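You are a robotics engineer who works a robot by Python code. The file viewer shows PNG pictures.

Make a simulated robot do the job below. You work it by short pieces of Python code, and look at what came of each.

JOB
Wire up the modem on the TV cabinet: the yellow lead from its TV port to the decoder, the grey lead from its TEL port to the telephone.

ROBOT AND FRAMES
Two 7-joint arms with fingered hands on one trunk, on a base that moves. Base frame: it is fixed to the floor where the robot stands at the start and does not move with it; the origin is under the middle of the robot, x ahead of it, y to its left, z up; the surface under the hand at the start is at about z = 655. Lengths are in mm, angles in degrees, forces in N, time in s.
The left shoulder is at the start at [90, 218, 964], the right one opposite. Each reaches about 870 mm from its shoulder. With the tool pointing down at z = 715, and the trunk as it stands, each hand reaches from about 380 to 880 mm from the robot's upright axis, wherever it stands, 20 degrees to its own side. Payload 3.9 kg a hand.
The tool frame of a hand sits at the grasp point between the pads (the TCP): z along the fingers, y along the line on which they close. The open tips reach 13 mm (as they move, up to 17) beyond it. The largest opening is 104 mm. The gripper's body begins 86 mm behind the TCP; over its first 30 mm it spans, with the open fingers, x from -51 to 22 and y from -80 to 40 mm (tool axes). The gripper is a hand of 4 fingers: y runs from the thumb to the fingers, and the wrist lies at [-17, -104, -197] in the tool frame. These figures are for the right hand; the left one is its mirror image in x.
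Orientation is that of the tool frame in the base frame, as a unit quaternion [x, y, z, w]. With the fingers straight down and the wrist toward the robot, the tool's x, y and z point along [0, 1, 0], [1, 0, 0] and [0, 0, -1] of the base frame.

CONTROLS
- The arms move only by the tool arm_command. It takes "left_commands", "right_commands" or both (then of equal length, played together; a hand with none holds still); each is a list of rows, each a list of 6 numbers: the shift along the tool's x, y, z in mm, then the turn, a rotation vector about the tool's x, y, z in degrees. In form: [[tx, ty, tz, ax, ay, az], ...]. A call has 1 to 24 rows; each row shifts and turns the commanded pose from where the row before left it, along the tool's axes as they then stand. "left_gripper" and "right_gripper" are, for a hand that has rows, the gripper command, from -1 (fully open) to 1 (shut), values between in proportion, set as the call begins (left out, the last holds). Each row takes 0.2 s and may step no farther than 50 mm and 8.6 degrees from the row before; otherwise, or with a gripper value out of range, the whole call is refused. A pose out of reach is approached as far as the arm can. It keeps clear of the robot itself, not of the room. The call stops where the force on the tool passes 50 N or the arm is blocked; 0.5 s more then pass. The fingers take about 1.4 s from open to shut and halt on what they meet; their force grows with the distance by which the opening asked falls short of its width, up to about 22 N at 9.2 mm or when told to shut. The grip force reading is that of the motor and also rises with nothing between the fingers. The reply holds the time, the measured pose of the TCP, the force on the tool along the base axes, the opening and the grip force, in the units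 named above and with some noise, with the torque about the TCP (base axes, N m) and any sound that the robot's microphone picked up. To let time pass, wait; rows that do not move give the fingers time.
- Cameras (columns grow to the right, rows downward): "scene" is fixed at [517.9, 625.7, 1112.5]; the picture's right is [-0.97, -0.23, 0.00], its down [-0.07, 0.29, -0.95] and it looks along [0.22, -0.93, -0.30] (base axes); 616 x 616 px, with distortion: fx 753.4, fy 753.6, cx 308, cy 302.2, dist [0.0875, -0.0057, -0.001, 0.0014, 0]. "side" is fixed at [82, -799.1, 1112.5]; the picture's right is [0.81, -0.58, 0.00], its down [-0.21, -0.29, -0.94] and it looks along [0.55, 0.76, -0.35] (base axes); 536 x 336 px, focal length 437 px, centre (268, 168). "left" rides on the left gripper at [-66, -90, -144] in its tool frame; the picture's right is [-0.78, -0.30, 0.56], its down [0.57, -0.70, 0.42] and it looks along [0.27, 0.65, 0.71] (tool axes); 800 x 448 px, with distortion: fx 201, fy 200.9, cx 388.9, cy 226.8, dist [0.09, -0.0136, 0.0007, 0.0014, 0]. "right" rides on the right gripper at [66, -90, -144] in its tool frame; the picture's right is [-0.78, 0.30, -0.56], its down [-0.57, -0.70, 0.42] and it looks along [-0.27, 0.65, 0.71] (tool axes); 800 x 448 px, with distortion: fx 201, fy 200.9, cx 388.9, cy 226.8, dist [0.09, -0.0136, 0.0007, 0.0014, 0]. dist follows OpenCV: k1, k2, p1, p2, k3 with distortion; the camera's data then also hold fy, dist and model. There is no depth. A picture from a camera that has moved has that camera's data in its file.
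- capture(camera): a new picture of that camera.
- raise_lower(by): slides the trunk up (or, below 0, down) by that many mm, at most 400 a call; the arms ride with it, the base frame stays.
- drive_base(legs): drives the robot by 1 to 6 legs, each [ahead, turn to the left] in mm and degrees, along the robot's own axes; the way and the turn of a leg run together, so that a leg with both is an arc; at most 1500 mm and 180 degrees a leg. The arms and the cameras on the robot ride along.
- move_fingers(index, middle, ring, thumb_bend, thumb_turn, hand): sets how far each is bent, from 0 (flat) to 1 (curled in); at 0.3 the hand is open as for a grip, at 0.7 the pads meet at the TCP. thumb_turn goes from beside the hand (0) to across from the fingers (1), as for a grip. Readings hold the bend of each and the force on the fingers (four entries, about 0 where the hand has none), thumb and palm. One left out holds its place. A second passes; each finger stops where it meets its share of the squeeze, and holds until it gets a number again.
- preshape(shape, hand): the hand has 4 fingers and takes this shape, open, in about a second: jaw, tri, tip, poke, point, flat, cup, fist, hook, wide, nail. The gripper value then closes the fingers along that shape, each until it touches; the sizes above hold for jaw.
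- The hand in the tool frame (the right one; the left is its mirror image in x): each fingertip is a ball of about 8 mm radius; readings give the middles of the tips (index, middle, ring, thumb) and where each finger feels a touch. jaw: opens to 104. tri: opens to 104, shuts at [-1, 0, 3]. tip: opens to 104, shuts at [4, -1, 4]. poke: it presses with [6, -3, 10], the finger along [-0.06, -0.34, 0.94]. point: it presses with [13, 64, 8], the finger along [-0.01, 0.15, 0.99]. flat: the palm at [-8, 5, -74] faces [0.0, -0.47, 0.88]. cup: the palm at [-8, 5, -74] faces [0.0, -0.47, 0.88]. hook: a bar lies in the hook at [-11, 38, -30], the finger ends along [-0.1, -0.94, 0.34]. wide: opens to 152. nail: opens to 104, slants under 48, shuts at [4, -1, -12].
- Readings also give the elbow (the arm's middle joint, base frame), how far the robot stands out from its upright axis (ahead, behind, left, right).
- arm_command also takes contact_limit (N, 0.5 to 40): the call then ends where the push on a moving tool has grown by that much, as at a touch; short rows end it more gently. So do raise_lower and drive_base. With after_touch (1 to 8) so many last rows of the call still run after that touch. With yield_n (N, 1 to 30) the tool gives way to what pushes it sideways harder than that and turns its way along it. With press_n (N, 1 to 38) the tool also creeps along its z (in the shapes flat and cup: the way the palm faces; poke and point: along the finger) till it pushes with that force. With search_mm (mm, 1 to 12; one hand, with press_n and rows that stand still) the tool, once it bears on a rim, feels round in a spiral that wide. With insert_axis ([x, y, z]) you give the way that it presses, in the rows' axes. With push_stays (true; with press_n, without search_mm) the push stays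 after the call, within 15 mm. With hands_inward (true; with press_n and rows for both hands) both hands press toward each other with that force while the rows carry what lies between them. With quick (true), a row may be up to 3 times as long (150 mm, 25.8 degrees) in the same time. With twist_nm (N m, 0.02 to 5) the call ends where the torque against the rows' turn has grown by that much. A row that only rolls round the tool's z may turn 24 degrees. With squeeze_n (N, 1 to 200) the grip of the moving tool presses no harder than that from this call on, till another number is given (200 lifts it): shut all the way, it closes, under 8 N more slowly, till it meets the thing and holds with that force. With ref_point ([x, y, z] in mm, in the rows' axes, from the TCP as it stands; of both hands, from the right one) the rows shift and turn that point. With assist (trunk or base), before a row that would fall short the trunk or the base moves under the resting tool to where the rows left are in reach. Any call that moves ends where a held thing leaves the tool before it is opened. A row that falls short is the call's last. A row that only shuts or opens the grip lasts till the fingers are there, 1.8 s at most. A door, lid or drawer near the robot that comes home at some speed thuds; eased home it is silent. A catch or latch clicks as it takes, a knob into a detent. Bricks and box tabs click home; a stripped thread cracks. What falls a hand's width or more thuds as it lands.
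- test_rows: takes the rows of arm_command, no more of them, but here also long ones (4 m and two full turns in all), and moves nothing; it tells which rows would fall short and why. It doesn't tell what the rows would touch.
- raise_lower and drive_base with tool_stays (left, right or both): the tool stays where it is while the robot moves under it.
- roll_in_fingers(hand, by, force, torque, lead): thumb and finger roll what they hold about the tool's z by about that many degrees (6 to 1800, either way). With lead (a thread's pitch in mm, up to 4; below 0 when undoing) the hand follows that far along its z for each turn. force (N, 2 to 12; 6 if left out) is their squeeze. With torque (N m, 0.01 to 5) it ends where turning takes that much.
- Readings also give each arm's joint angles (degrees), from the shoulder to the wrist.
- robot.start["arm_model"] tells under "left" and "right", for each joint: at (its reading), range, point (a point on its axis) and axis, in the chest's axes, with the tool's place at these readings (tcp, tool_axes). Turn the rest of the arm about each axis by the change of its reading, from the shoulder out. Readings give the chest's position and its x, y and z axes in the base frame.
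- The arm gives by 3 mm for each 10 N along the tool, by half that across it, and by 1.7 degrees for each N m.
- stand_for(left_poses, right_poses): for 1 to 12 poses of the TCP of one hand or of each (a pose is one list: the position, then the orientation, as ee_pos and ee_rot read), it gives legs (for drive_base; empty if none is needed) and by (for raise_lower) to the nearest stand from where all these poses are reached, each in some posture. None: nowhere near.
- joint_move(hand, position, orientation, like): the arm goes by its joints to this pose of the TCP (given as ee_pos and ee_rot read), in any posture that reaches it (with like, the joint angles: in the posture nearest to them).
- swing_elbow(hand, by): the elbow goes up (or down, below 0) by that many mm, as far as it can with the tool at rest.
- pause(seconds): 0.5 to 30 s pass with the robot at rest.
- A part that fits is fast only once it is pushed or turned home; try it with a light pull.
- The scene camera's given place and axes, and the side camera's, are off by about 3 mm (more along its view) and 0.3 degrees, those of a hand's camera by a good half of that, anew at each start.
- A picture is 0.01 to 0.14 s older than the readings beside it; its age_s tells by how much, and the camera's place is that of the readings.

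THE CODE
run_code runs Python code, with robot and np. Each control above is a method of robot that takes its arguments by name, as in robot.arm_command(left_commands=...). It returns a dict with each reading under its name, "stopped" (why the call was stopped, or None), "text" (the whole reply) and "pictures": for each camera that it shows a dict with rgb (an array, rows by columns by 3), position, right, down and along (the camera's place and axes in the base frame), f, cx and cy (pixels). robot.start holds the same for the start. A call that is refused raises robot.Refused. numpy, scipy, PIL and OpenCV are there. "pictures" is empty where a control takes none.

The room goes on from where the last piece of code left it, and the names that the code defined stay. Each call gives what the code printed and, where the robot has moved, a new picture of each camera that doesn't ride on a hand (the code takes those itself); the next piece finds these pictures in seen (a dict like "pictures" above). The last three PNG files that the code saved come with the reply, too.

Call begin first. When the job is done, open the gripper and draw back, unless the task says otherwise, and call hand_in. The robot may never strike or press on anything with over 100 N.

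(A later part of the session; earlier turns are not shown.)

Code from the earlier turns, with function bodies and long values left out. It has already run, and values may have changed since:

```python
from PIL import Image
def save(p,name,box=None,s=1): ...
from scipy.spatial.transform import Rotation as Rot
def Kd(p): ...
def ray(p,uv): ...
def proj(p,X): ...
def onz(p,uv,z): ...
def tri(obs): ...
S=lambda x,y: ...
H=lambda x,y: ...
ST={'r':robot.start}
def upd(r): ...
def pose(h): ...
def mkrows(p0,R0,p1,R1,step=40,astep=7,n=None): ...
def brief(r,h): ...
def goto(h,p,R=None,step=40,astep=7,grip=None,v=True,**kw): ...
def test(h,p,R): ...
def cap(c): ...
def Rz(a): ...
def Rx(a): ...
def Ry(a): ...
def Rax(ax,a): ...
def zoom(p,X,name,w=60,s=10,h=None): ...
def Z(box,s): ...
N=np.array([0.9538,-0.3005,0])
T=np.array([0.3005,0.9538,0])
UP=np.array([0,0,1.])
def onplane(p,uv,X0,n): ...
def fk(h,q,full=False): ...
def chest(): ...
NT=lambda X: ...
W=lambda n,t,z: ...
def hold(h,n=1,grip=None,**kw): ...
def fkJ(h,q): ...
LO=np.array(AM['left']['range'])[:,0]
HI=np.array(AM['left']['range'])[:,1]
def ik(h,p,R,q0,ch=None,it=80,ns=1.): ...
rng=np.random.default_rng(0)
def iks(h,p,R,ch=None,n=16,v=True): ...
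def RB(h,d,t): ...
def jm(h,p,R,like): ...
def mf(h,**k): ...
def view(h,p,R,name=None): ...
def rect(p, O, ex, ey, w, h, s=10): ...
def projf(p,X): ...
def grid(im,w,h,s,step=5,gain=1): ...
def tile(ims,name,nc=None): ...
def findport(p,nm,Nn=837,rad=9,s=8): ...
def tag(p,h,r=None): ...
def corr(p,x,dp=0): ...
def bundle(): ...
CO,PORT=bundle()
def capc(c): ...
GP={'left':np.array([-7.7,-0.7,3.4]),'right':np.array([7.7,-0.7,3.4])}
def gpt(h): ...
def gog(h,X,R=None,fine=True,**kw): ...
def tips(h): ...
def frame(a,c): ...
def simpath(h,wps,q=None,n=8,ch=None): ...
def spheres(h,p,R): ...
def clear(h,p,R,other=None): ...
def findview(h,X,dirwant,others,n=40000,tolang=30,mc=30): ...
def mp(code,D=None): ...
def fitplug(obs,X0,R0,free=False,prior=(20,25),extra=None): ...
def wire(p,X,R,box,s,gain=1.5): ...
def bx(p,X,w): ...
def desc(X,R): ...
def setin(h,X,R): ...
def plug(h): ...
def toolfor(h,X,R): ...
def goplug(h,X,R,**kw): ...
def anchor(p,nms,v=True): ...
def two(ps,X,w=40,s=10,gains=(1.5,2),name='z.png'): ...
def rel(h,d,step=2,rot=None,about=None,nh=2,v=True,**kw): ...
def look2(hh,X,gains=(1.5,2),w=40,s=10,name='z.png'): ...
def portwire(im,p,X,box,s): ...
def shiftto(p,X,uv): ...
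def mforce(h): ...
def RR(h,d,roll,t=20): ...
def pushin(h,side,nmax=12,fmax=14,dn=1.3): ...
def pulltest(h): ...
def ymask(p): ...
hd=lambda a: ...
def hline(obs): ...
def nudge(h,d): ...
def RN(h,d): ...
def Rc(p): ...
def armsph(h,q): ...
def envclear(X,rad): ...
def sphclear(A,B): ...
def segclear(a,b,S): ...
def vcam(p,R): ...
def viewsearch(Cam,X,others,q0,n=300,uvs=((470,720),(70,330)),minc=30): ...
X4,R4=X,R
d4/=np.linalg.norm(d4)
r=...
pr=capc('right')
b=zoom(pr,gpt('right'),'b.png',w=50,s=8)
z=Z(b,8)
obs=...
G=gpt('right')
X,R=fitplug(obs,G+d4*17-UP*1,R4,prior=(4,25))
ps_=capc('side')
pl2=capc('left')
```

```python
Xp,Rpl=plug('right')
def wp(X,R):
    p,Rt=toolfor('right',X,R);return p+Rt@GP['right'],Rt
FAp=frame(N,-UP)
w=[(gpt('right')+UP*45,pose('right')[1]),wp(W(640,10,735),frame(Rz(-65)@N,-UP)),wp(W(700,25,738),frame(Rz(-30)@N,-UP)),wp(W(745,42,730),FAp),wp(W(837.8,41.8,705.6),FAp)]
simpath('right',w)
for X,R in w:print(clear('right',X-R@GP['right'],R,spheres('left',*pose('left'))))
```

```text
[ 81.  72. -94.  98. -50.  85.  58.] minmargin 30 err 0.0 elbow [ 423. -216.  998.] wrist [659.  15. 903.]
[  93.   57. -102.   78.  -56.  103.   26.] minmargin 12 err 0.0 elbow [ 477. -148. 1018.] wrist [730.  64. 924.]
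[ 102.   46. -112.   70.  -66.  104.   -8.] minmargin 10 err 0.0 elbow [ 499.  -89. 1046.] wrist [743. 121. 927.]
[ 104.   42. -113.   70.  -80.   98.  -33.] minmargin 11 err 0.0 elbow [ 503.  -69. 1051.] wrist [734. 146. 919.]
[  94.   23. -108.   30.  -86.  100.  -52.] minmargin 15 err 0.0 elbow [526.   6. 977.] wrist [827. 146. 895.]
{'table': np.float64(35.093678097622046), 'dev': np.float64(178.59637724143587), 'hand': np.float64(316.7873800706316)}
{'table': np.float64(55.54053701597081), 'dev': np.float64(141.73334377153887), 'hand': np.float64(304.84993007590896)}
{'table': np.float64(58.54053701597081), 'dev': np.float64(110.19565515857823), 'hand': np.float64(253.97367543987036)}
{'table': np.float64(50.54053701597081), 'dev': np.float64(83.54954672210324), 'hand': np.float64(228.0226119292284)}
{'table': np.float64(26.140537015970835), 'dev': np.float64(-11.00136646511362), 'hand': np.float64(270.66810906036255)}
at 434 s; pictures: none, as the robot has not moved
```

```python
for X,R in w[:4]:
    r=gog('right',X,R,fine=False,step=10,astep=3);print('   ',r['right_fingertips'][0],r['right_fingertips'][3],r['right_finger forces'],r.get('right_touch'),r['right_joint angles'])
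    if r['stopped'] or r['right_finger forces'][0]<6:break
r=hold('right',2);desc(*plug('right'))
pr=capc('right');save(pr,'a.png');b=zoom(pr,gpt('right'),'b.png',w=50,s=8);save(capc('left'),'c.png')
```

```text
right t 435.3 pos [545.4, -124.7, 706.9] F [-0.1, 0.7, -0.5] T [0.01, 0.02, 0.04] open 7.6 gf 14.3 stop None
  G [ 543.03 -128.66  719.4 ] NT [556.6   40.47 719.4 ]
    [7.7, 10.5, -11.3] [0.2, -14.6, -12.9] [12.4, 0.0, 0.0, 0.1, 12.4, 0.1] [[5.0, 4.9, -8.8], None, None, [2.7, -9.2, -9.8]] [95.5, 71.2, -112.8, 99.1, -41.9, 79.9, 52.5]
right t 438.1 pos [611.0, -162.1, 727.4] F [-0.4, -0.4, 0.3] T [0.0, -0.01, 0.0] open 7.6 gf 14.2 stop None
  G [ 611.13 -166.46  739.99] NT [632.92  24.87 739.99]
    [7.7, 10.5, -11.3] [0.2, -14.6, -12.9] [12.2, 0.0, 0.1, 0.0, 12.2, 0.0] [[5.2, 5.2, -9.1], None, None, [2.7, -8.7, -10.0]] [99.3, 56.0, -112.1, 78.8, -50.7, 99.6, 23.2]
right t 440.9 pos [660.9, -170.8, 729.5] F [-0.7, -0.3, -0.4] T [0.03, 0.0, -0.02] open 7.5 gf 14.3 stop None
  G [ 663.56 -174.14  742.12] NT [685.24  33.3  742.12]
    [7.7, 10.5, -11.3] [0.3, -13.8, -13.3] [12.9, 0.0, 0.0, 0.1, 12.7, 0.1] [[4.5, 4.4, -9.0], None, None, [2.9, -8.8, -10.7]] [102.1, 45.8, -111.7, 70.5, -66.5, 105.0, -7.5]
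right t 443.1 pos [702.1, -179.3, 723.7] F [-1.1, -1.7, 0.3] T [-0.02, 0.0, -0.03] open 7.5 gf 13.8 stop None
  G [ 706.2  -180.9   736.27] NT [727.94  39.67 736.27]
    [7.7, 10.5, -11.3] [0.3, -13.8, -13.3] [12.7, 0.1, 0.0, 0.0, 12.6, 0.0] [[4.3, 4.9, -9.0], None, None, [3.4, -8.4, -10.2]] [104.4, 42.0, -113.3, 69.8, -79.2, 98.4, -33.1]
front [744.18  40.87 731.43] a [ 1.   -0.   -0.01] b [-0. -1.  0.] c [-0.01 -0.   -1.  ] yaw -0.1 pitch -0.3 roll(b up) 0.1
b.png box (337, 208, 437, 308) s 8
at 444 s; pictures: scene, side, a.png, b.png, c.png
```

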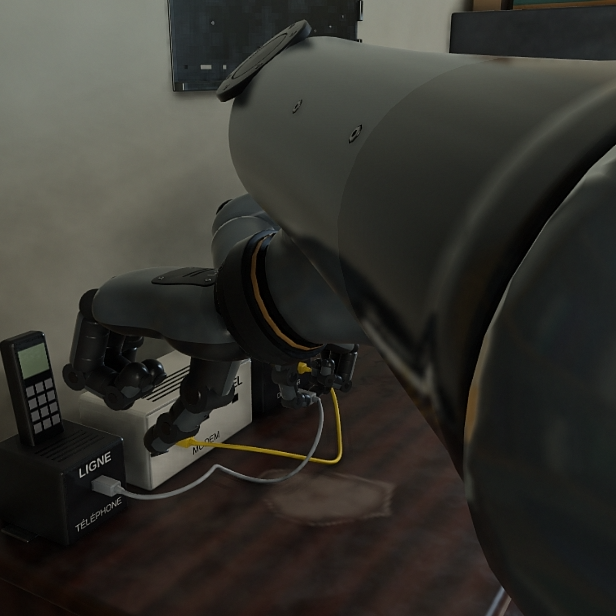

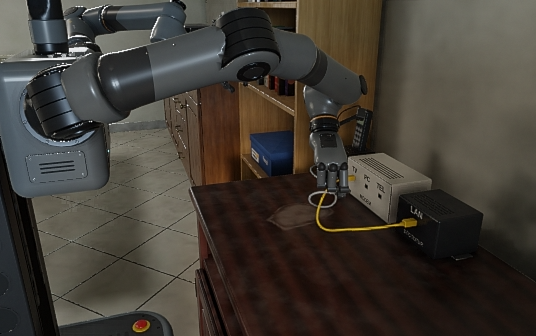

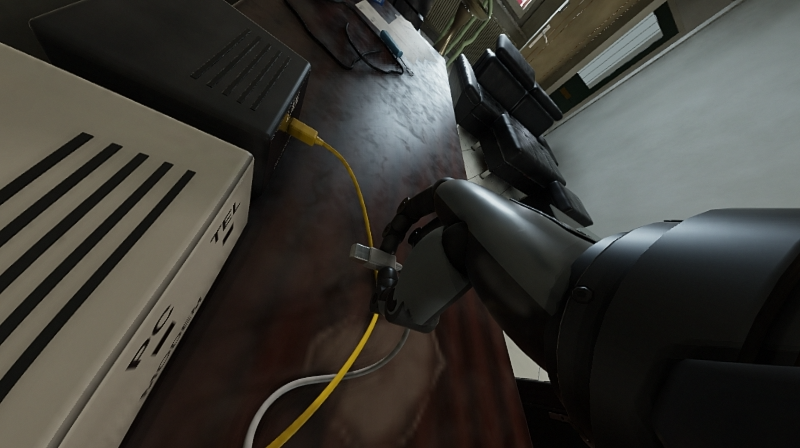

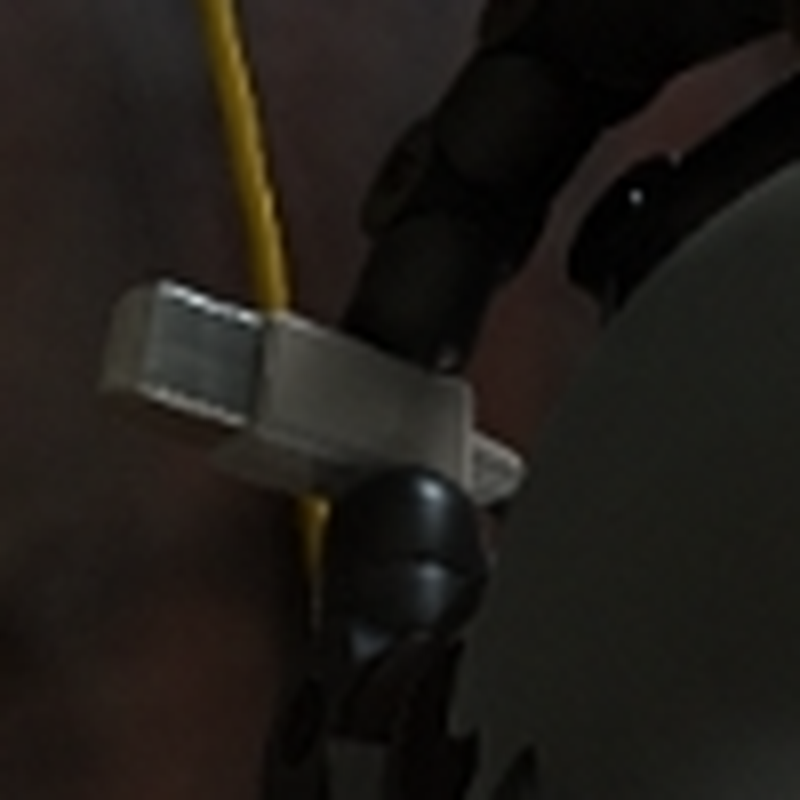

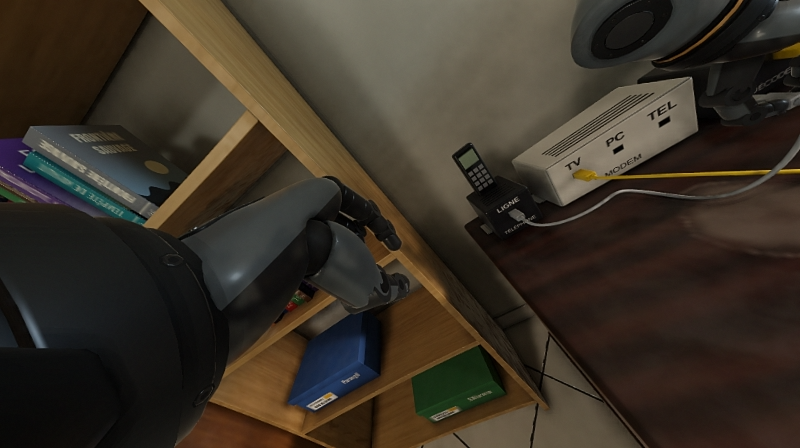

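```python
from scipy.optimize import minimize
pS=capc('scene');pL=capc('left');pR=capc('right')
qR=np.array(ST['r']['right_joint angles'])
AR=[armsph('right',qR)]
for n_ in(790,837.8):
    p,Rt=toolfor('right',W(n_,41.8,705.6),FAp);AR.append(armsph('right',ik('right',p,Rt,qR,ns=.2)[0]))
cab=np.array([W(*x) for x in [(805,277,705),(780,270,695),(760,250,690),(745,225,690),(740,200,685),(725,170,670),(700,140,660),(675,100,665),(665,70,690),(680,45,720),(805,161,705),(765,135,698),(724,102,688),(692,29,660),(748,-58,692)]]);CB=(cab,np.full(len(cab),14.))
def inimg(uv):
    u,v=uv;return min(u-450,770-u,v-30,420-v)
def lscore(q,X,az,el,AR,det=False):
    c,Rch=chest();t,Rt,J,pts=fkJ('left',q);p=c+Rch@t;R=Rch@Rt;cam=vcam(p,R)
    v=NT(cam['position']-X);a=np.degrees(np.arctan2(v[1],-v[0]));e=np.degrees(np.arctan2(v[2],np.hypot(v[0],v[1])))
    dz=(X-cam['position'])@cam['along']/np.linalg.norm(v)
    A=armsph('left',q);ce=envclear(*A);ca=min(sphclear(A,o) for o in AR);cc=sphclear(A,CB);m=np.minimum(q-LO,HI-q).min()
    if dz>0.4:
        uv=projf(cam,np.array([X,X+T,X+UP]));res=np.linalg.norm(uv[1]-uv[0]);rz=np.linalg.norm(uv[2]-uv[0]);ii=inimg(uv[0])
    else:uv=np.zeros((1,2));res=rz=0;ii=-300+dz*300
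    sc=segclear(np.array([517.9,625.7,1112.5]),X,A)
    pen=lambda x:np.maximum(0,x)
    cost=-min(res,rz)*10+pen(az[0]-a)+pen(a-az[1])+pen(el[0]-e)+pen(e-el[1])+pen(28-ce)+pen(28-ca)+pen(20-cc)+pen(14-m)+pen(-ii)*.1+pen(15-sc)*.1+pen(np.linalg.norm(v)-200)*.05
    if det:print(q.round(),'cost',round(cost,1),'res',round(res,2),round(rz,2),'az',round(a),'el',round(e),'d',round(np.linalg.norm(v)),'env',round(ce),'arm',round(ca),'cab',round(cc),'m',round(m),'scn',round(sc),'uv',uv[0].round(),'tcp',NT(p).round(),'z',NT(R[:,2]).round(2));return p,R
    return cost
import time;t0=time.time()
XV=W(830,41.8,707)
seeds=[[50,23,-68,82,-48,18,-58],[54,29,-71,116,-115,26,53],[116,4,-118,81,-121,88,-36],[60,10,-60,95,-60,10,-30],[40,5,-40,90,-90,0,0],[70,0,-80,90,-30,40,-90]]
sol=[]
for s in seeds:
    o=minimize(lscore,np.array(s,float),args=(XV,(-8,25),(12,24),AR),method='Powell',options=dict(maxfev=1800,xtol=.05,ftol=1e-3));sol.append(o.x);lscore(o.x,XV,(-8,25),(12,24),AR,True)
print(time.time()-t0)
```

```text
[ 51.  21. -69.  82. -63.  18. -62.] cost 3.5 res 3.02 2.67 az 29 el 24 d 192 env 24 arm 23 cab 21 m 44 scn 47 uv [ 734. -144.] tcp [631. -47. 757.] z [ 0.13 -0.92  0.37]
[  59.   32.  -61.  107. -123.   26.   54.] cost -6.1 res 2.89 1.44 az 29 el 22 d 290 env 98 arm 42 cab 97 m 37 scn 35 uv [770. 161.] tcp [605. -10. 817.] z [ 0.63 -0.75  0.19]
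[ 117.    6. -120.   81. -124.  101.  -56.] cost -23.1 res 4.74 2.53 az 11 el 14 d 203 env 70 arm 28 cab 25 m 14 scn -5 uv [770.  30.] tcp [738. 227. 746.] z [ 0.57  0.52 -0.64]
[ 42.  20. -61.  91. -85.  11. -26.] cost -14.3 res 3.5 2.26 az 27 el 18 d 228 env 55 arm 28 cab 64 m 43 scn 72 uv [815. -15.] tcp [626. -37. 800.] z [ 0.43 -0.76  0.49]
[  38.   13.  -52.   91. -112.    8.    4.] cost -18.5 res 3.77 2.37 az 24 el 18 d 234 env 41 arm 28 cab 75 m 36 scn 85 uv [805.  -5.] tcp [647. -39. 838.] z [ 0.59 -0.58  0.56]
[-21.  -9. -77.  95.  19.  84. -89.] cost 13.2 res 1.42 1.95 az -5 el -2 d 464 env 43 arm 74 cab 210 m 14 scn 209 uv [770. 420.] tcp [455. 112. 806.] z [0.92 0.33 0.23]
5.527732610702515
at 444 s; pictures: none, as the robot has not moved
```

```python
def inimg(uv):
    u,v=uv;return 6*min(u-450,740-u,v-60,390-v)
def cma(f,x0,sig=12,it=60,lam=40):
    m=np.array(x0,float);C=np.eye(len(m))*sig**2;best=(1e9,m)
    for i in range(it):
        xs=rng.multivariate_normal(m,C,lam);fs=np.array([f(x) for x in xs]);k=np.argsort(fs)[:lam//4]
        if fs[k[0]]<best[0]:best=(fs[k[0]],xs[k[0]])
        d=xs[k]-m;C=0.7*C+0.3*d.T@d/len(k)*1.15;m=xs[k].mean(0)
    return best[1]
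t0=time.time();sol=[]
for s in [[50,23,-68,82,-48,18,-58],[38,13,-52,91,-112,8,4],[116,4,-118,81,-121,88,-36],[60,10,-60,95,-60,10,-30],[70,0,-80,90,-30,40,-90]]:
    x=cma(lambda q:lscore(q,XV,(-8,25),(12,24),AR),s,it=80);sol.append(x);lscore(x,XV,(-8,25),(12,24),AR,True)
print(time.time()-t0)
```

```text
[ 50.  -5. -68.  73. -69. -51. -19.] cost -26.0 res 2.88 2.86 az 2 el 15 d 254 env 44 arm 31 cab 67 m 18 scn 136 uv [740.  62.] tcp [695. -39. 883.] z [0.82 0.13 0.56]
[ 41.  13. -67.  93. -75. -28. -21.] cost -20.9 res 2.99 2.42 az 19 el 12 d 266 env 41 arm 28 cab 81 m 36 scn 129 uv [737.  60.] tcp [647. -13. 862.] z [ 0.75 -0.25  0.61]
[ 116.    3. -117.   78. -108.   99.  -38.] cost -18.8 res 4.21 1.99 az 2 el 16 d 222 env 28 arm 28 cab 21 m 16 scn 23 uv [740.  62.] tcp [686. 201. 699.] z [ 0.44  0.36 -0.82]
[ 58.   8. -80.  81. -62. -46. -19.] cost -22.5 res 3.39 2.52 az 10 el 12 d 246 env 70 arm 29 cab 58 m 31 scn 84 uv [739.  61.] tcp [673. -48. 851.] z [ 0.77 -0.17  0.62]
[ 35.  13. -62.  95. -76. -17. -27.] cost -19.4 res 3.04 2.26 az 22 el 12 d 265 env 30 arm 29 cab 84 m 36 scn 118 uv [735.  64.] tcp [641. -11. 853.] z [ 0.72 -0.34  0.61]
26.99913191795349
at 444 s; pictures: none, as the robot has not moved
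```

```python
qL=np.array(ST['r']['left_joint angles']);qG=sol[0]
def jpath(h,qs,others,n=8):
    for a,b_ in zip(qs[:-1],qs[1:]):
        a=np.array(a,float);b_=np.array(b_,float)
        for s in np.arange(1,n+1)/n:
            q=a+(b_-a)*s;A=armsph(h,q);c,Rch=chest();t,Rt,J,pts=fkJ(h,q)
            print(q.round(),'env',round(envclear(*A)),'arm',round(min(sphclear(A,o) for o in others)),'cab',round(sphclear(A,CB)),'tcp',NT(c+Rch@t).round(),'el',NT(c+Rch@pts[3]).round(),'wr',NT(c+Rch@pts[5]).round())
        print()
jpath('left',[qL,qG],AR[:1],12)
```

```text
[  99.  107.  -80.  137. -110.   45. -109.] env 152 arm 162 cab 239 tcp [630. 372. 896.] el [ 260.  712. 1063.] wr [ 467.  441. 1031.]
[  94.   97.  -79.  131. -106.   36. -100.] env 168 arm 97 cab 212 tcp [639. 302. 892.] el [ 311.  702. 1061.] wr [ 497.  418. 1020.]
[  90.   87.  -77.  125. -102.   27.  -92.] env 194 arm 39 cab 199 tcp [640. 234. 894.] el [ 360.  687. 1048.] wr [ 524.  390. 1002.]
[ 86.  77. -76. 120. -98.  19. -84.] env 192 arm -4 cab 182 tcp [638. 171. 901.] el [ 404.  666. 1027.] wr [547. 358. 980.]
[ 81.  66. -75. 114. -95.  10. -76.] env 197 arm -33 cab 167 tcp [637. 116. 914.] el [441. 639. 998.] wr [564. 323. 955.]
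[ 77.  56. -74. 108. -91.   1. -68.] env 199 arm -40 cab 143 tcp [638.  70. 929.] el [469. 608. 962.] wr [574. 284. 928.]
[ 72.  46. -73. 102. -87.  -8. -60.] env 186 arm -40 cab 127 tcp [644.  35. 944.] el [488. 573. 924.] wr [577. 244. 900.]
[ 68.  36. -72.  96. -84. -16. -51.] env 159 arm -42 cab 114 tcp [655.   9. 952.] el [496. 534. 884.] wr [574. 201. 873.]
[ 63.  26. -71.  90. -80. -25. -43.] env 134 arm -30 cab 103 tcp [670.  -9. 952.] el [494. 493. 845.] wr [563. 158. 849.]
[ 59.  16. -70.  84. -76. -34. -35.] env 103 arm -6 cab 101 tcp [685. -21. 940.] el [482. 450. 811.] wr [546. 114. 829.]
[ 55.   5. -69.  79. -73. -43. -27.] env 72 arm 24 cab 74 tcp [694. -31. 917.] el [461. 406. 783.] wr [523.  70. 815.]
[ 50.  -5. -68.  73. -69. -51. -19.] env 44 arm 31 cab 67 tcp [695. -39. 883.] el [433. 362. 764.] wr [496.  28. 808.]
at 444 s; pictures: none, as the robot has not moved
```

```python
def fkW(h,q):
    c,Rch=chest();t,Rt,J,pts=fkJ(h,q);return c+Rch@t,Rch@Rt
pG,RG=fkW('left',qG)
for s in ([60,-5,-80,73,-55,-60,-19],[70,-5,-95,73,-45,-65,-19]):
    q=ik('left',pG,RG,s,ns=0)[0];lscore(q,XV,(-8,25),(12,24),AR,True);jpath('left',[q,q],AR,1)
qG2=ik('left',pG,RG,[62,-5,-82,73,-55,-60,-19],ns=0)[0]
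def pcost(x,qa,qb):
    qs=[qa,x[:7],x[7:],qb];c=0
    for a,b_ in zip(qs[:-1],qs[1:]):
        c+=np.linalg.norm(b_-a)*.05
        for s in (.2,.4,.6,.8,1.):
            q=a+(b_-a)*s;A=armsph('left',q);Hn=A[0][14:]@N-A[1][14:]
            c+=max(0,70-envclear(*A))+max(0,70-sphclear(A,AR[0]))+max(0,50-sphclear(A,CB))+max(0,340-Hn.min())+max(0,2-np.minimum(q-LO,HI-q).min())*5
    return c
x0=np.r_[qL+(qG2-qL)/3,qL+(qG2-qL)*2/3]
x=cma(lambda x:pcost(x,qL,qG2),x0,sig=12,it=50,lam=40);VIA=[qL,x[:7],x[7:],qG2]
jpath('left',VIA,AR[:1],6)
```

```text
[ 61.  -0. -77.  74. -58. -60. -14.] cost -26.0 res 2.88 2.86 az 2 el 15 d 254 env 83 arm 31 cab 67 m 23 scn 85 uv [740.  62.] tcp [695. -39. 883.] z [0.82 0.13 0.56]
[ 61.  -0. -77.  74. -58. -60. -14.] env 83 arm 31 cab 67 tcp [695. -39. 883.] el [466. 370. 803.] wr [496.  28. 808.]

[ 71.   2. -86.  75. -48. -67.  -8.] cost -26.0 res 2.88 2.86 az 2 el 15 d 254 env 88 arm 31 cab 67 m 25 scn 41 uv [740.  62.] tcp [695. -39. 883.] z [0.82 0.13 0.56]
[ 71.   2. -86.  75. -48. -67.  -8.] env 88 arm 31 cab 67 tcp [695. -39. 883.] el [489. 370. 845.] wr [496.  28. 808.]

[ 102.  109.  -81.  143. -112.   54. -110.] env 171 arm 181 cab 249 tcp [607. 387. 885.] el [ 251.  712. 1064.] wr [ 441.  429. 1027.]
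[ 101.  100.  -80.  142. -112.   53. -103.] env 195 arm 142 cab 225 tcp [593. 336. 865.] el [ 293.  704. 1070.] wr [ 442.  400. 1017.]
[ 100.   92.  -80.  142. -111.   53.  -96.] env 176 arm 116 cab 209 tcp [570. 287. 846.] el [ 333.  690. 1072.] wr [ 439.  371. 1005.]
[ 100.   83.  -80.  141. -110.   53.  -90.] env 158 arm 113 cab 206 tcp [541. 242. 827.] el [ 372.  672. 1071.] wr [431. 343. 993.]
[  99.   75.  -80.  141. -109.   53.  -83.] env 141 arm 125 cab 195 tcp [504. 202. 810.] el [ 408.  648. 1067.] wr [420. 317. 981.]
[  98.   66.  -80.  141. -109.   52.  -76.] env 126 arm 135 cab 195 tcp [462. 166. 794.] el [ 440.  620. 1060.] wr [403. 292. 969.]

[  91.   59.  -80.  134. -102.   42.  -73.] env 111 arm 123 cab 185 tcp [434. 114. 788.] el [ 467.  600. 1023.] wr [425. 269. 948.]
[ 84.  51. -81. 127. -95.  32. -70.] env 98 arm 116 cab 186 tcp [417.  64. 794.] el [487. 579. 981.] wr [444. 245. 921.]
[ 76.  44. -81. 120. -89.  23. -68.] env 95 arm 94 cab 177 tcp [415.  18. 806.] el [497. 557. 935.] wr [457. 220. 890.]
[ 69.  36. -81. 113. -82.  13. -65.] env 88 arm 77 cab 169 tcp [430. -23. 817.] el [497. 534. 886.] wr [464. 194. 855.]
[ 62.  29. -82. 106. -76.   3. -62.] env 79 arm 86 cab 161 tcp [459. -56. 818.] el [488. 508. 839.] wr [465. 167. 818.]
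[ 55.  21. -82.  99. -69.  -7. -59.] env 56 arm 108 cab 128 tcp [496. -80. 805.] el [469. 482. 795.] wr [459. 139. 783.]

[ 56.  17. -82.  95. -67. -16. -52.] env 71 arm 91 cab 111 tcp [541. -87. 825.] el [472. 463. 796.] wr [468. 120. 786.]
[ 57.  14. -81.  91. -65. -25. -44.] env 76 arm 80 cab 97 tcp [582. -87. 843.] el [473. 444. 797.] wr [476. 102. 789.]
[ 58.  10. -80.  87. -63. -34. -36.] env 80 arm 72 cab 85 tcp [619. -81. 858.] el [474. 426. 799.] wr [483.  83. 794.]
[ 59.   7. -79.  83. -61. -43. -29.] env 85 arm 62 cab 76 tcp [651. -71. 870.] el [473. 407. 801.] wr [488.  64. 798.]
[ 61.   3. -79.  78. -59. -52. -21.] env 87 arm 45 cab 70 tcp [676. -56. 879.] el [472. 389. 804.] wr [493.  46. 803.]
[ 62.  -0. -78.  74. -57. -61. -13.] env 87 arm 31 cab 67 tcp [695. -39. 883.] el [469. 370. 807.] wr [496.  28. 808.]
at 444 s; pictures: none, as the robot has not moved
```

```python
SC=(np.array([[517.9,625.7,1112.5]]),np.array([20.]))
def pcost2(x,qa,qb):
    qs=[qa,x[:7],x[7:],qb];c=pcost(x,qa,qb)
    for a,b_ in zip(qs[:-1],qs[1:]):
        for s in (.2,.4,.6,.8,1.):c+=max(0,40-sphclear(armsph('left',a+(b_-a)*s),SC))
    return c
print('now',sphclear(armsph('left',qL),SC))
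x0=np.r_[[75,100,-75,138,-110,45,-95],VIA[2]]
x=cma(lambda x:pcost2(x,qL,qG2),x0,sig=8,it=45,lam=40);VIA=[qL,x[:7],x[7:],qG2]
jpath('left',VIA,AR[:1],5)
print([round(sphclear(armsph('left',VIA[0]+(VIA[1]-VIA[0])*s),SC)) for s in np.linspace(0,1,8)])
```

```text
now 34.02335506601598
[  94.  123.  -80.  142. -106.   45. -117.] env 158 arm 247 cab 274 tcp [601. 450. 870.] el [ 182.  712. 1053.] wr [ 438.  487. 1018.]
[  84.  128.  -79.  141.  -99.   36. -118.] env 161 arm 271 cab 276 tcp [591. 463. 847.] el [ 156.  703. 1059.] wr [436. 516. 999.]
[  75.  134.  -79.  140.  -92.   27. -118.] env 166 arm 300 cab 287 tcp [584. 484. 834.] el [ 133.  690. 1072.] wr [429. 545. 983.]
[  65.  139.  -78.  139.  -85.   18. -118.] env 173 arm 305 cab 307 tcp [581. 514. 827.] el [ 115.  673. 1091.] wr [419. 572. 969.]
[  56.  145.  -77.  138.  -78.    9. -119.] env 182 arm 306 cab 338 tcp [578. 554. 825.] el [ 105.  651. 1114.] wr [406. 598. 960.]

[  58.  119.  -80.  132.  -71.    4. -104.] env 127 arm 248 cab 219 tcp [628. 433. 808.] el [ 206.  712. 1060.] wr [470. 552. 913.]
[ 60.  93. -82. 126. -65.  -0. -90.] env 88 arm 135 cab 120 tcp [644. 298. 801.] el [316. 717. 992.] wr [515. 468. 868.]
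[ 61.  67. -84. 120. -59.  -4. -76.] env 70 arm 72 cab 91 tcp [618. 153. 801.] el [413. 665. 923.] wr [525. 354. 834.]
[ 63.  42. -87. 114. -53.  -9. -62.] env 75 arm 98 cab 101 tcp [543.  11. 812.] el [477. 567. 866.] wr [488. 227. 819.]
[ 65.  16. -89. 107. -46. -13. -48.] env 99 arm 98 cab 179 tcp [ 412. -111.  837.] el [492. 443. 830.] wr [400. 112. 826.]

[ 64.  13. -87. 101. -48. -23. -41.] env 105 arm 104 cab 150 tcp [ 483. -121.  848.] el [489. 428. 824.] wr [419.  92. 823.]
[ 64.   9. -85.  94. -50. -32. -34.] env 104 arm 97 cab 126 tcp [ 549. -117.  860.] el [485. 414. 819.] wr [439.  73. 820.]
[ 63.   6. -83.  87. -52. -42. -27.] env 99 arm 82 cab 104 tcp [ 608. -100.  871.] el [480. 399. 814.] wr [458.  56. 816.]
[ 62.   3. -80.  81. -55. -51. -20.] env 93 arm 67 cab 85 tcp [657. -73. 879.] el [475. 385. 810.] wr [478.  41. 813.]
[ 62.  -0. -78.  74. -57. -61. -13.] env 87 arm 31 cab 67 tcp [695. -39. 883.] el [469. 370. 807.] wr [496.  28. 808.]

[34, 46, 57, 67, 71, 76, 80, 80]
at 444 s; pictures: none, as the robot has not moved
```

```python
def jhop(h,q):
    p,R=fkW(h,np.array(q,float))
    r=upd(robot.joint_move(hand=h,position=[float(x) for x in p],orientation=[float(x) for x in Rot.from_matrix(R).as_quat()],like=[float(x) for x in q]))
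    qa=np.array(r[h+'_joint angles']);print(r['clock'],r['stopped'],qa,'dq',np.abs(qa-q).max().round(1),'F',r[h+'_force'],'tcp',NT(pose(h)[0]).round(),'Rff',r['right_finger forces'][0],NT(gpt('right')),r['chest position'][2])
    return r['stopped'] is None and np.abs(qa-q).max()<12
hops=[VIA[1],VIA[1]+(VIA[2]-VIA[1])*.35,VIA[1]+(VIA[2]-VIA[1])*.7,VIA[2],VIA[2]+(VIA[3]-VIA[2])*.7]
for q in hops:
    if not jhop('left',q):break
save(capc('left'),'a.png')
```

```text
445.6 None [  56.9  144.9  -77.6  138.4  -78.9    8.9 -117.2] dq 1.4 F [-0.5, -0.1, 0.6] tcp [578. 554. 825.] Rff 12.6 [727.75  39.48 736.28] 944.9
447.7 None [ 57.7  99.6 -79.6 127.4 -68.5   1.3 -91.7] dq 2.1 F [0.2, -0.2, -0.4] tcp [642. 333. 801.] Rff 12.9 [727.69  39.67 736.38] 944.8
449.7 None [ 62.8  54.8 -86.2 117.4 -54.   -7.3 -70.5] dq 1.6 F [-0.9, -0.6, 0.9] tcp [588.  82. 805.] Rff 12.9 [727.82  39.61 736.38] 941.9
451.5 None [ 84.   16.1 -97.6 105.2 -64.5 -22.6 -12.2] dq 35.6 F [0.3, 0.0, 0.1] tcp [ 412. -110.  833.] Rff 13.1 [728.04  39.89 736.38] 945.9
at 452 s; pictures: scene, side, a.png
```

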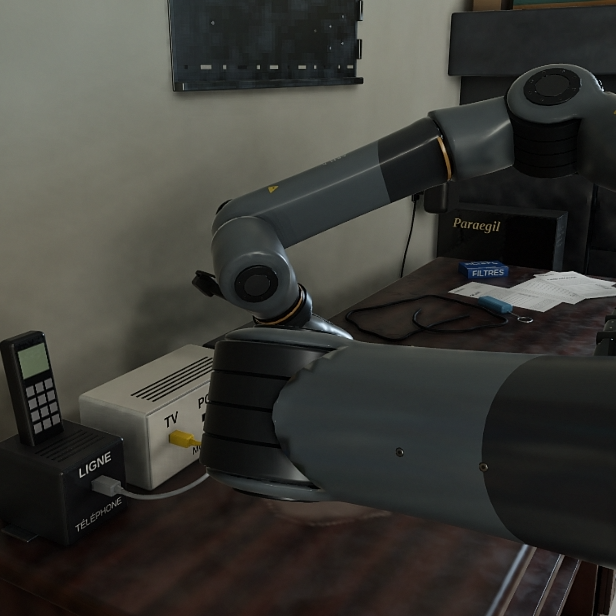

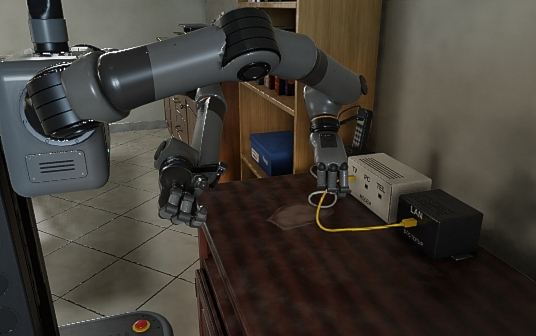

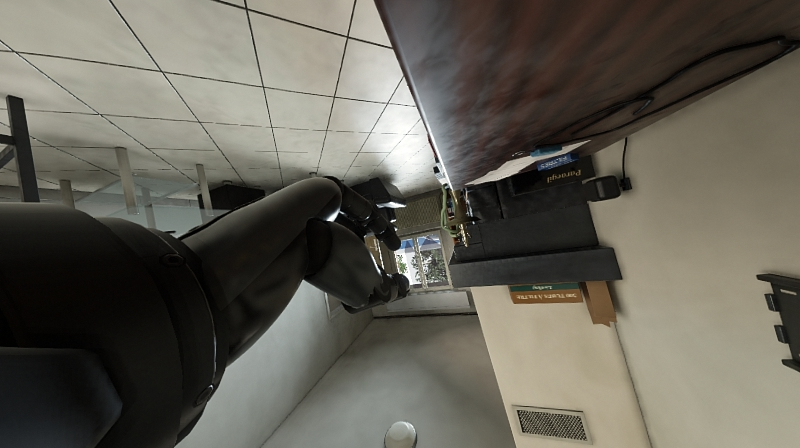

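```python
pa,Ra=fkW('left',VIA[2]+(VIA[3]-VIA[2])*.5);pb,Rb=fkW('left',VIA[2]+(VIA[3]-VIA[2])*.88)
for p,R in[(pa,Ra),(pb,Rb)]:
    r=goto('left',p,R,step=20,astep=4,contact_limit=6);q=np.array(r['left_joint angles']);A=armsph('left',q)
    print(q,'env',envclear(*A),'arm',[round(sphclear(A,o)) for o in AR],NT(r['left_elbow']))
    if r['stopped']:break
pL=capc('left');save(pL,'a.png');print(projf(pL,XV),projf(pL,plug('right')[0]),NT(pL['position']))
```

```text
left t 458.9 pos [521.9, -280.1, 866.1] F [0.4, 0.0, -0.3] T [-0.03, 0.0, 0.02] open 25.3 gf 0.0 stop None
[ 77.2   9.8 -92.8  91.1 -47.4 -44.7 -17.5] env 104.87007814613617 arm [88, 66, 42] [507.42 396.82 882.4 ]
left t 463.5 pos [625.1, -260.7, 881.0] F [-0.5, -0.3, -0.3] T [0.0, -0.02, -0.03] open 25.3 gf 0.1 stop None
[ 71.5   4.2 -87.   79.4 -47.6 -61.  -11.6] env 93.83989324804952 arm [52, 45, 39] [493.7  376.14 849.3 ]
[[815.51  45.49]] [[792.67  49.05]] [578.36  51.01 775.78]
at 464 s; pictures: scene, side, a.png
```

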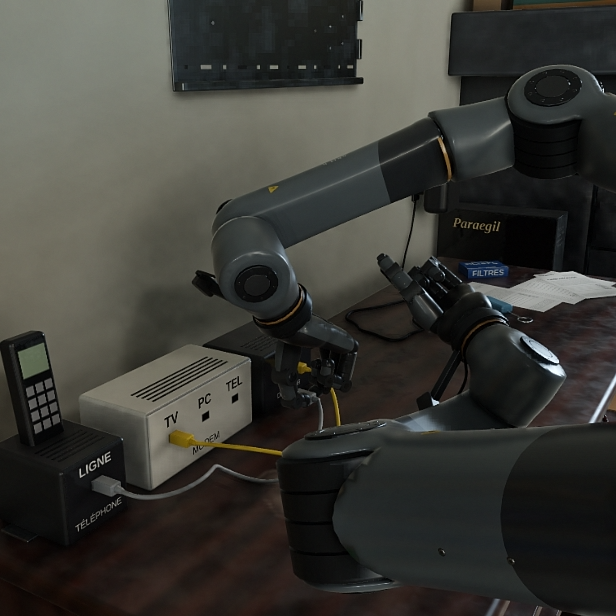

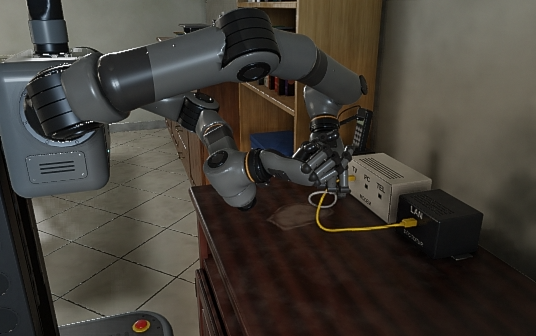

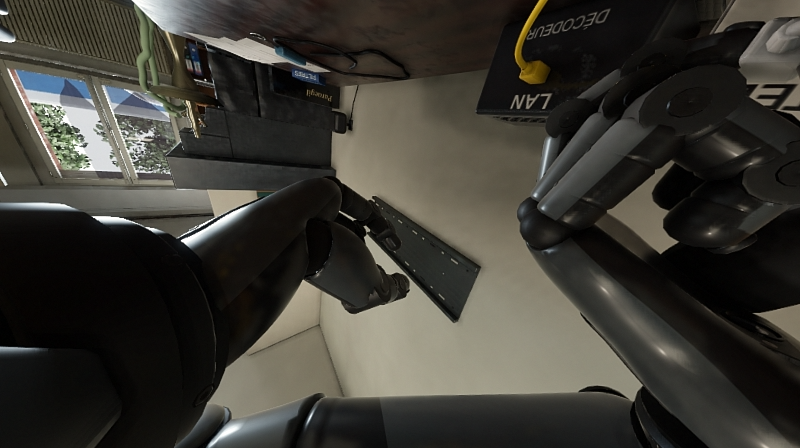

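```python
r=goto('left',pG,RG,step=10,astep=2,contact_limit=4);r=hold('left',3);q=np.array(r['left_joint angles']);A=armsph('left',q)
print(q,'env',envclear(*A),'arm',[round(sphclear(A,o)) for o in AR],NT(r['left_elbow']),r['right_force'],r['right_finger forces'])
pL=capc('left');pR=capc('right');pS=capc('scene');Xp,Rpl=plug('right');print(projf(pL,XV),projf(pL,Xp),NT(pL['position']));desc(Xp,Rpl)
save(pL,'a.png')
bL=bx(pL,Xp,60);wire(pL,Xp,Rpl,bL,7,1.3).save('b.png');print(bL)
```

```text
left t 465.2 pos [650.1, -246.1, 884.6] F [-0.3, -0.3, 0.3] T [0.02, 0.0, 0.01] open 25.3 gf 0.1 stop None
[ 69.5   2.2 -84.7  75.8 -48.6 -66.1  -9.3] env 88.85937225685825 arm [32, 35, 32] [487.11 373.44 838.3 ] [-0.7, -0.8, 0.0] [12.9, 0.2, 0.0, 0.1, 13.1, 0.0]
[[733.41  62.29]] [[710.62  67.78]] [585.38  51.14 771.14]
front [744.5   40.85 731.23] a [ 1.   -0.   -0.01] b [-0. -1.  0.] c [-0.01 -0.   -1.  ] yaw -0.1 pitch -0.3 roll(b up) 0.1
(650, 7, 770, 127)
at 466 s; pictures: scene, side, a.png, b.png
```

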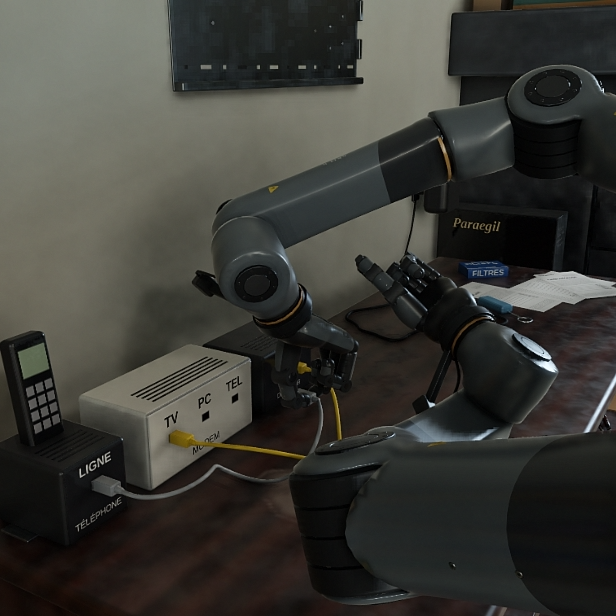

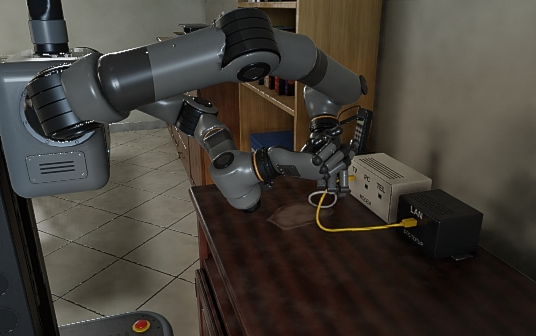

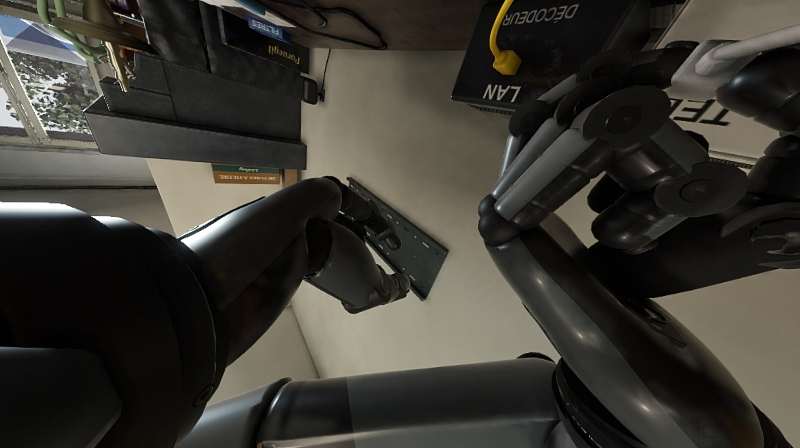

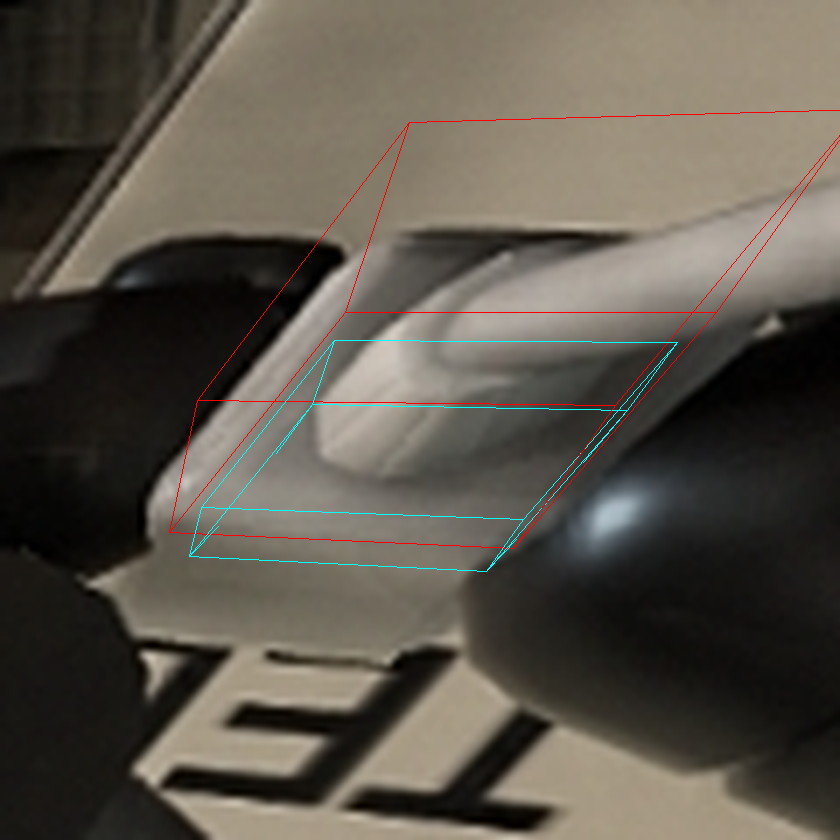

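```python
def rview(p,O,ex,ey,w,h,s,name=None,gain=1.3):
    im=Image.fromarray(np.clip(rect(p,O,ex,ey,w,h,s)*float(gain),0,255).astype(np.uint8))
    if name:im.save(name)
    return im,(lambda x,y:projf(p,np.array(O)+((x+.5)/s-w)*ex+(h-(y+.5)/s)*ey)[0])
OB=Xp-N*24.8
im,cl=rview(pL,OB+UP*3,-T,UP,22,20,20,'a.png')
bR=zoom(pR,Xp,'b.png',w=40,s=10);Image.fromarray(np.clip(pR['rgb']*2.,0,255).astype(np.uint8)).crop(bR).resize((800,800),Image.LANCZOS).save('b.png')
bS=bx(pS,Xp,30);Image.fromarray(np.clip(pS['rgb']*2.,0,255).astype(np.uint8)).crop(bS).resize((840,840),Image.LANCZOS).save('c.png')
```

```text
b.png box (327, 216, 407, 296) s 10
at 466 s; pictures: a.png, b.png, c.png
```

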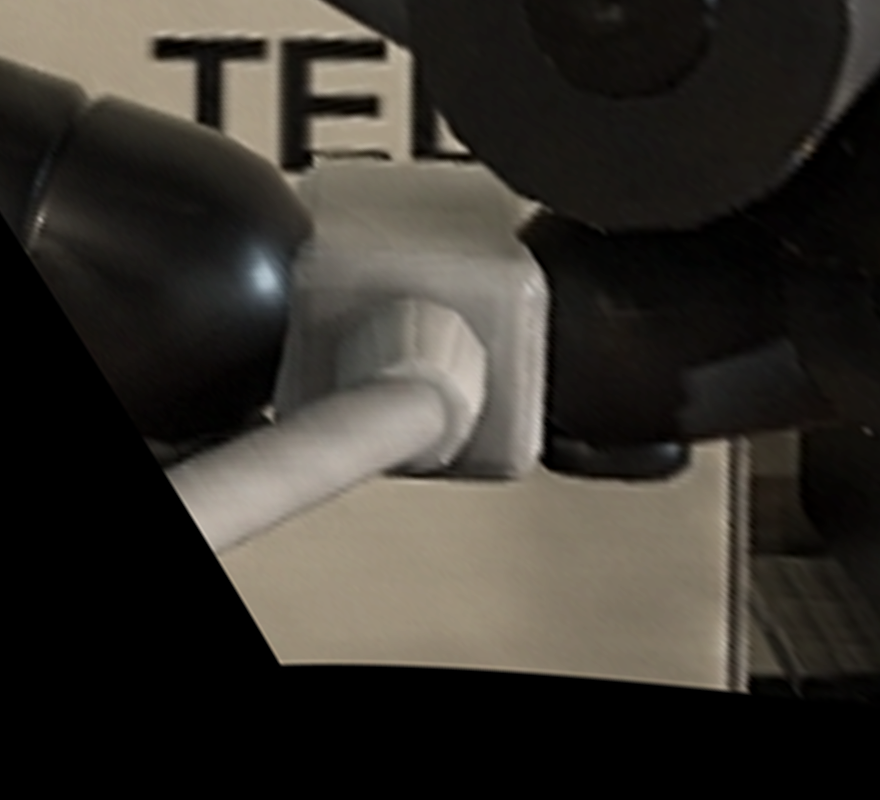

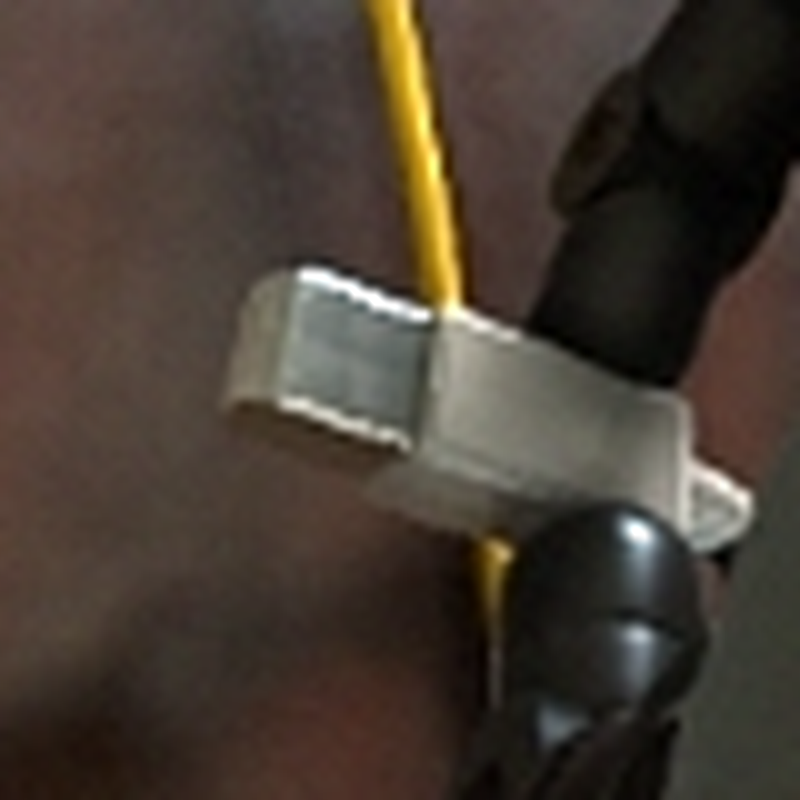

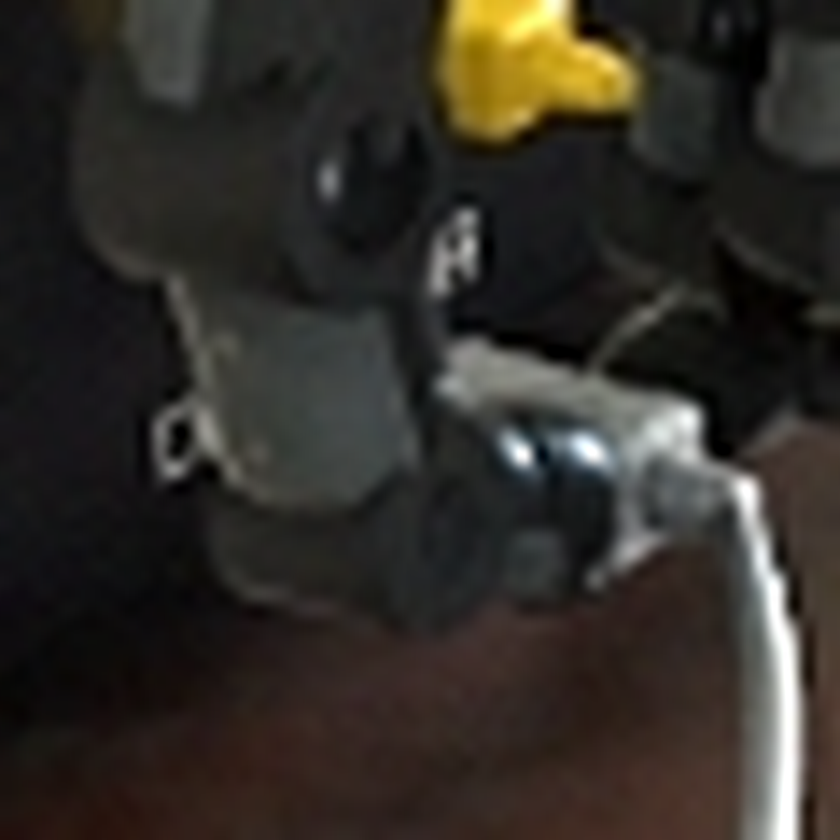

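```python
pRa=anchor(pR,['TEL','PC'])
z=Z(bR,10)
obs=[(pR,'F+-',z(441,311)),(pR,'F--',z(420,447)),(pR,'B+-',z(686,397)),(pR,'F-+',z(366,490)),(pR,'N+-',z(298,268)),(pR,'N--',z(279,399)),
     (pL,'B+-',cl(541,266)),(pL,'B++',cl(532,473)),(pL,'B--',cl(298,259)),(pL,'F--',cl(318,168))]
X,R=fitplug(obs,Xp+UP*4,Rpl,prior=(6,25));desc(X,R)
tile([wire(pR,X,R,bR,8,2.),wire(pL,X,R,bL,5,1.3)],'a.png');setin('right',X,R)
```

```text
right TEL (0.96, array([837.83,  39.88, 702.62]))
right PC (0.98, array([837.83, 101.88, 703.75]))
 shift [ 0.72 -0.29 -2.06]
rms px 1.37 sd [0.24 0.19 0.16 0.42 0.5  0.52] 
front [746.82  41.44 735.11] a [ 1.   -0.02 -0.01] b [-0.02 -1.   -0.05] c [-0.01  0.05 -1.  ] yaw -1.2 pitch -0.6 roll(b up) -3.1
in tool [ 21.84  -8.2  -11.  ] [ 0.96 -0.28  0.03] [-0.04 -0.05  1.  ]
at 466 s; pictures: a.png
```

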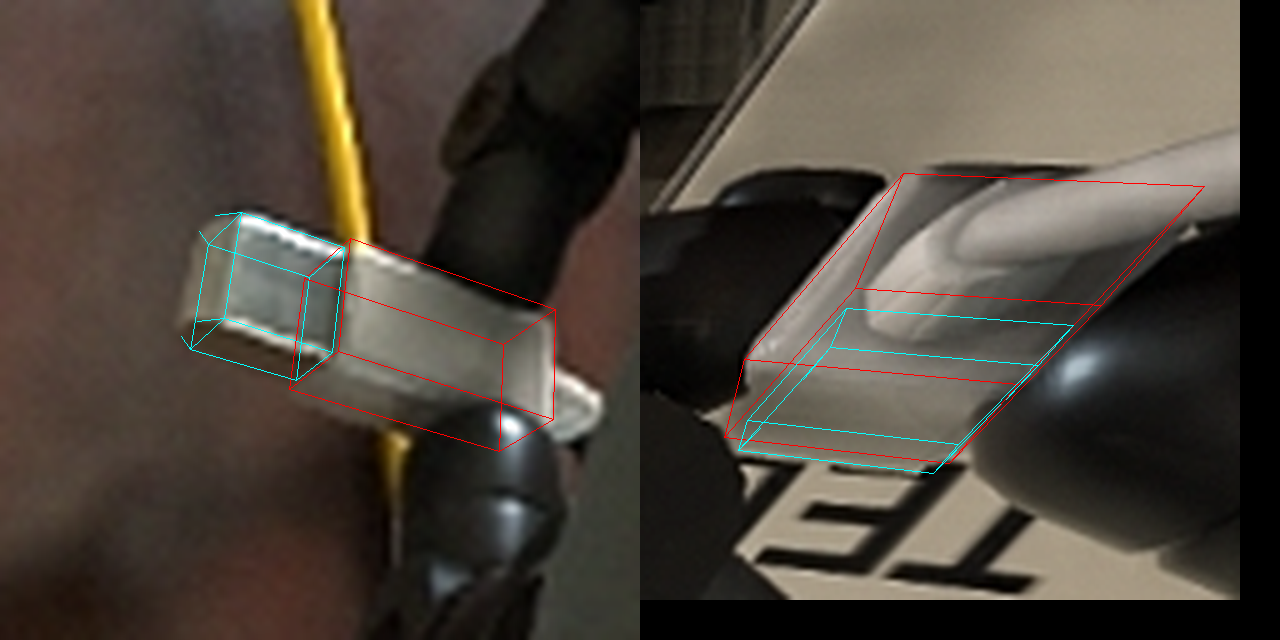

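```python
r=goplug('right',W(795,41.8,705.6),FAp,step=6,astep=1.5,contact_limit=4)
q=np.array(ST['r']['right_joint angles']);print(q,'arm clear',sphclear(armsph('right',q),armsph('left',np.array(ST['r']['left_joint angles']))))
pL=capc('left');pR=capc('right');pS=capc('scene');Xp,Rpl=plug('right')
print(findport(pL,'TEL',837.8,rad=4),findport(pS,'TEL',837.8),findport(pS,'PC',837.8))
im1,cl1=rview(pL,PORT['TEL'],-T,UP,25,25,14)
im2,cl=rview(pL,Xp-N*24.8+UP*3,-T,UP,17.5,17.5,20)
tile([im1,im2],'a.png');save(pR,'b.png');print(NT(PORT['TEL']))
```

```text
right t 469.2 pos [748.6, -194.0, 693.5] F [-0.3, -0.1, 0.2] T [0.01, 0.04, 0.03] open 7.8 gf 14.0 stop None
  G [ 752.76 -194.91  706.12] NT [776.55  40.29 706.12]
front [795.24  42.4  705.05] a [1. 0. 0.] b [ 0.   -1.   -0.01] c [ 0.    0.01 -1.  ] yaw 0.1 pitch 0.0 roll(b up) -0.3
  fingers [13.0, 0.1, 0.0, 0.1, 13.1, 0.0] [[4.7, 5.2, -8.8], None, None, [2.6, -8.9, -10.7]]
[  99.4   31.6 -114.5   52.   -81.9   97.7  -40.5] arm clear 38.45911550837182
(array([735.64,  72.09]), 0.3316866457462311, array([837.83,  45.25, 709.62])) (array([234.53, 397.83]), 0.8522558212280273, array([837.83,  41.38, 705.5 ])) (array([205.14, 415.84]), 0.9931447505950928, array([837.83, 101.63, 705.62]))
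[837.72  41.76 705.62]
at 469 s; pictures: scene, side, a.png, b.png
```

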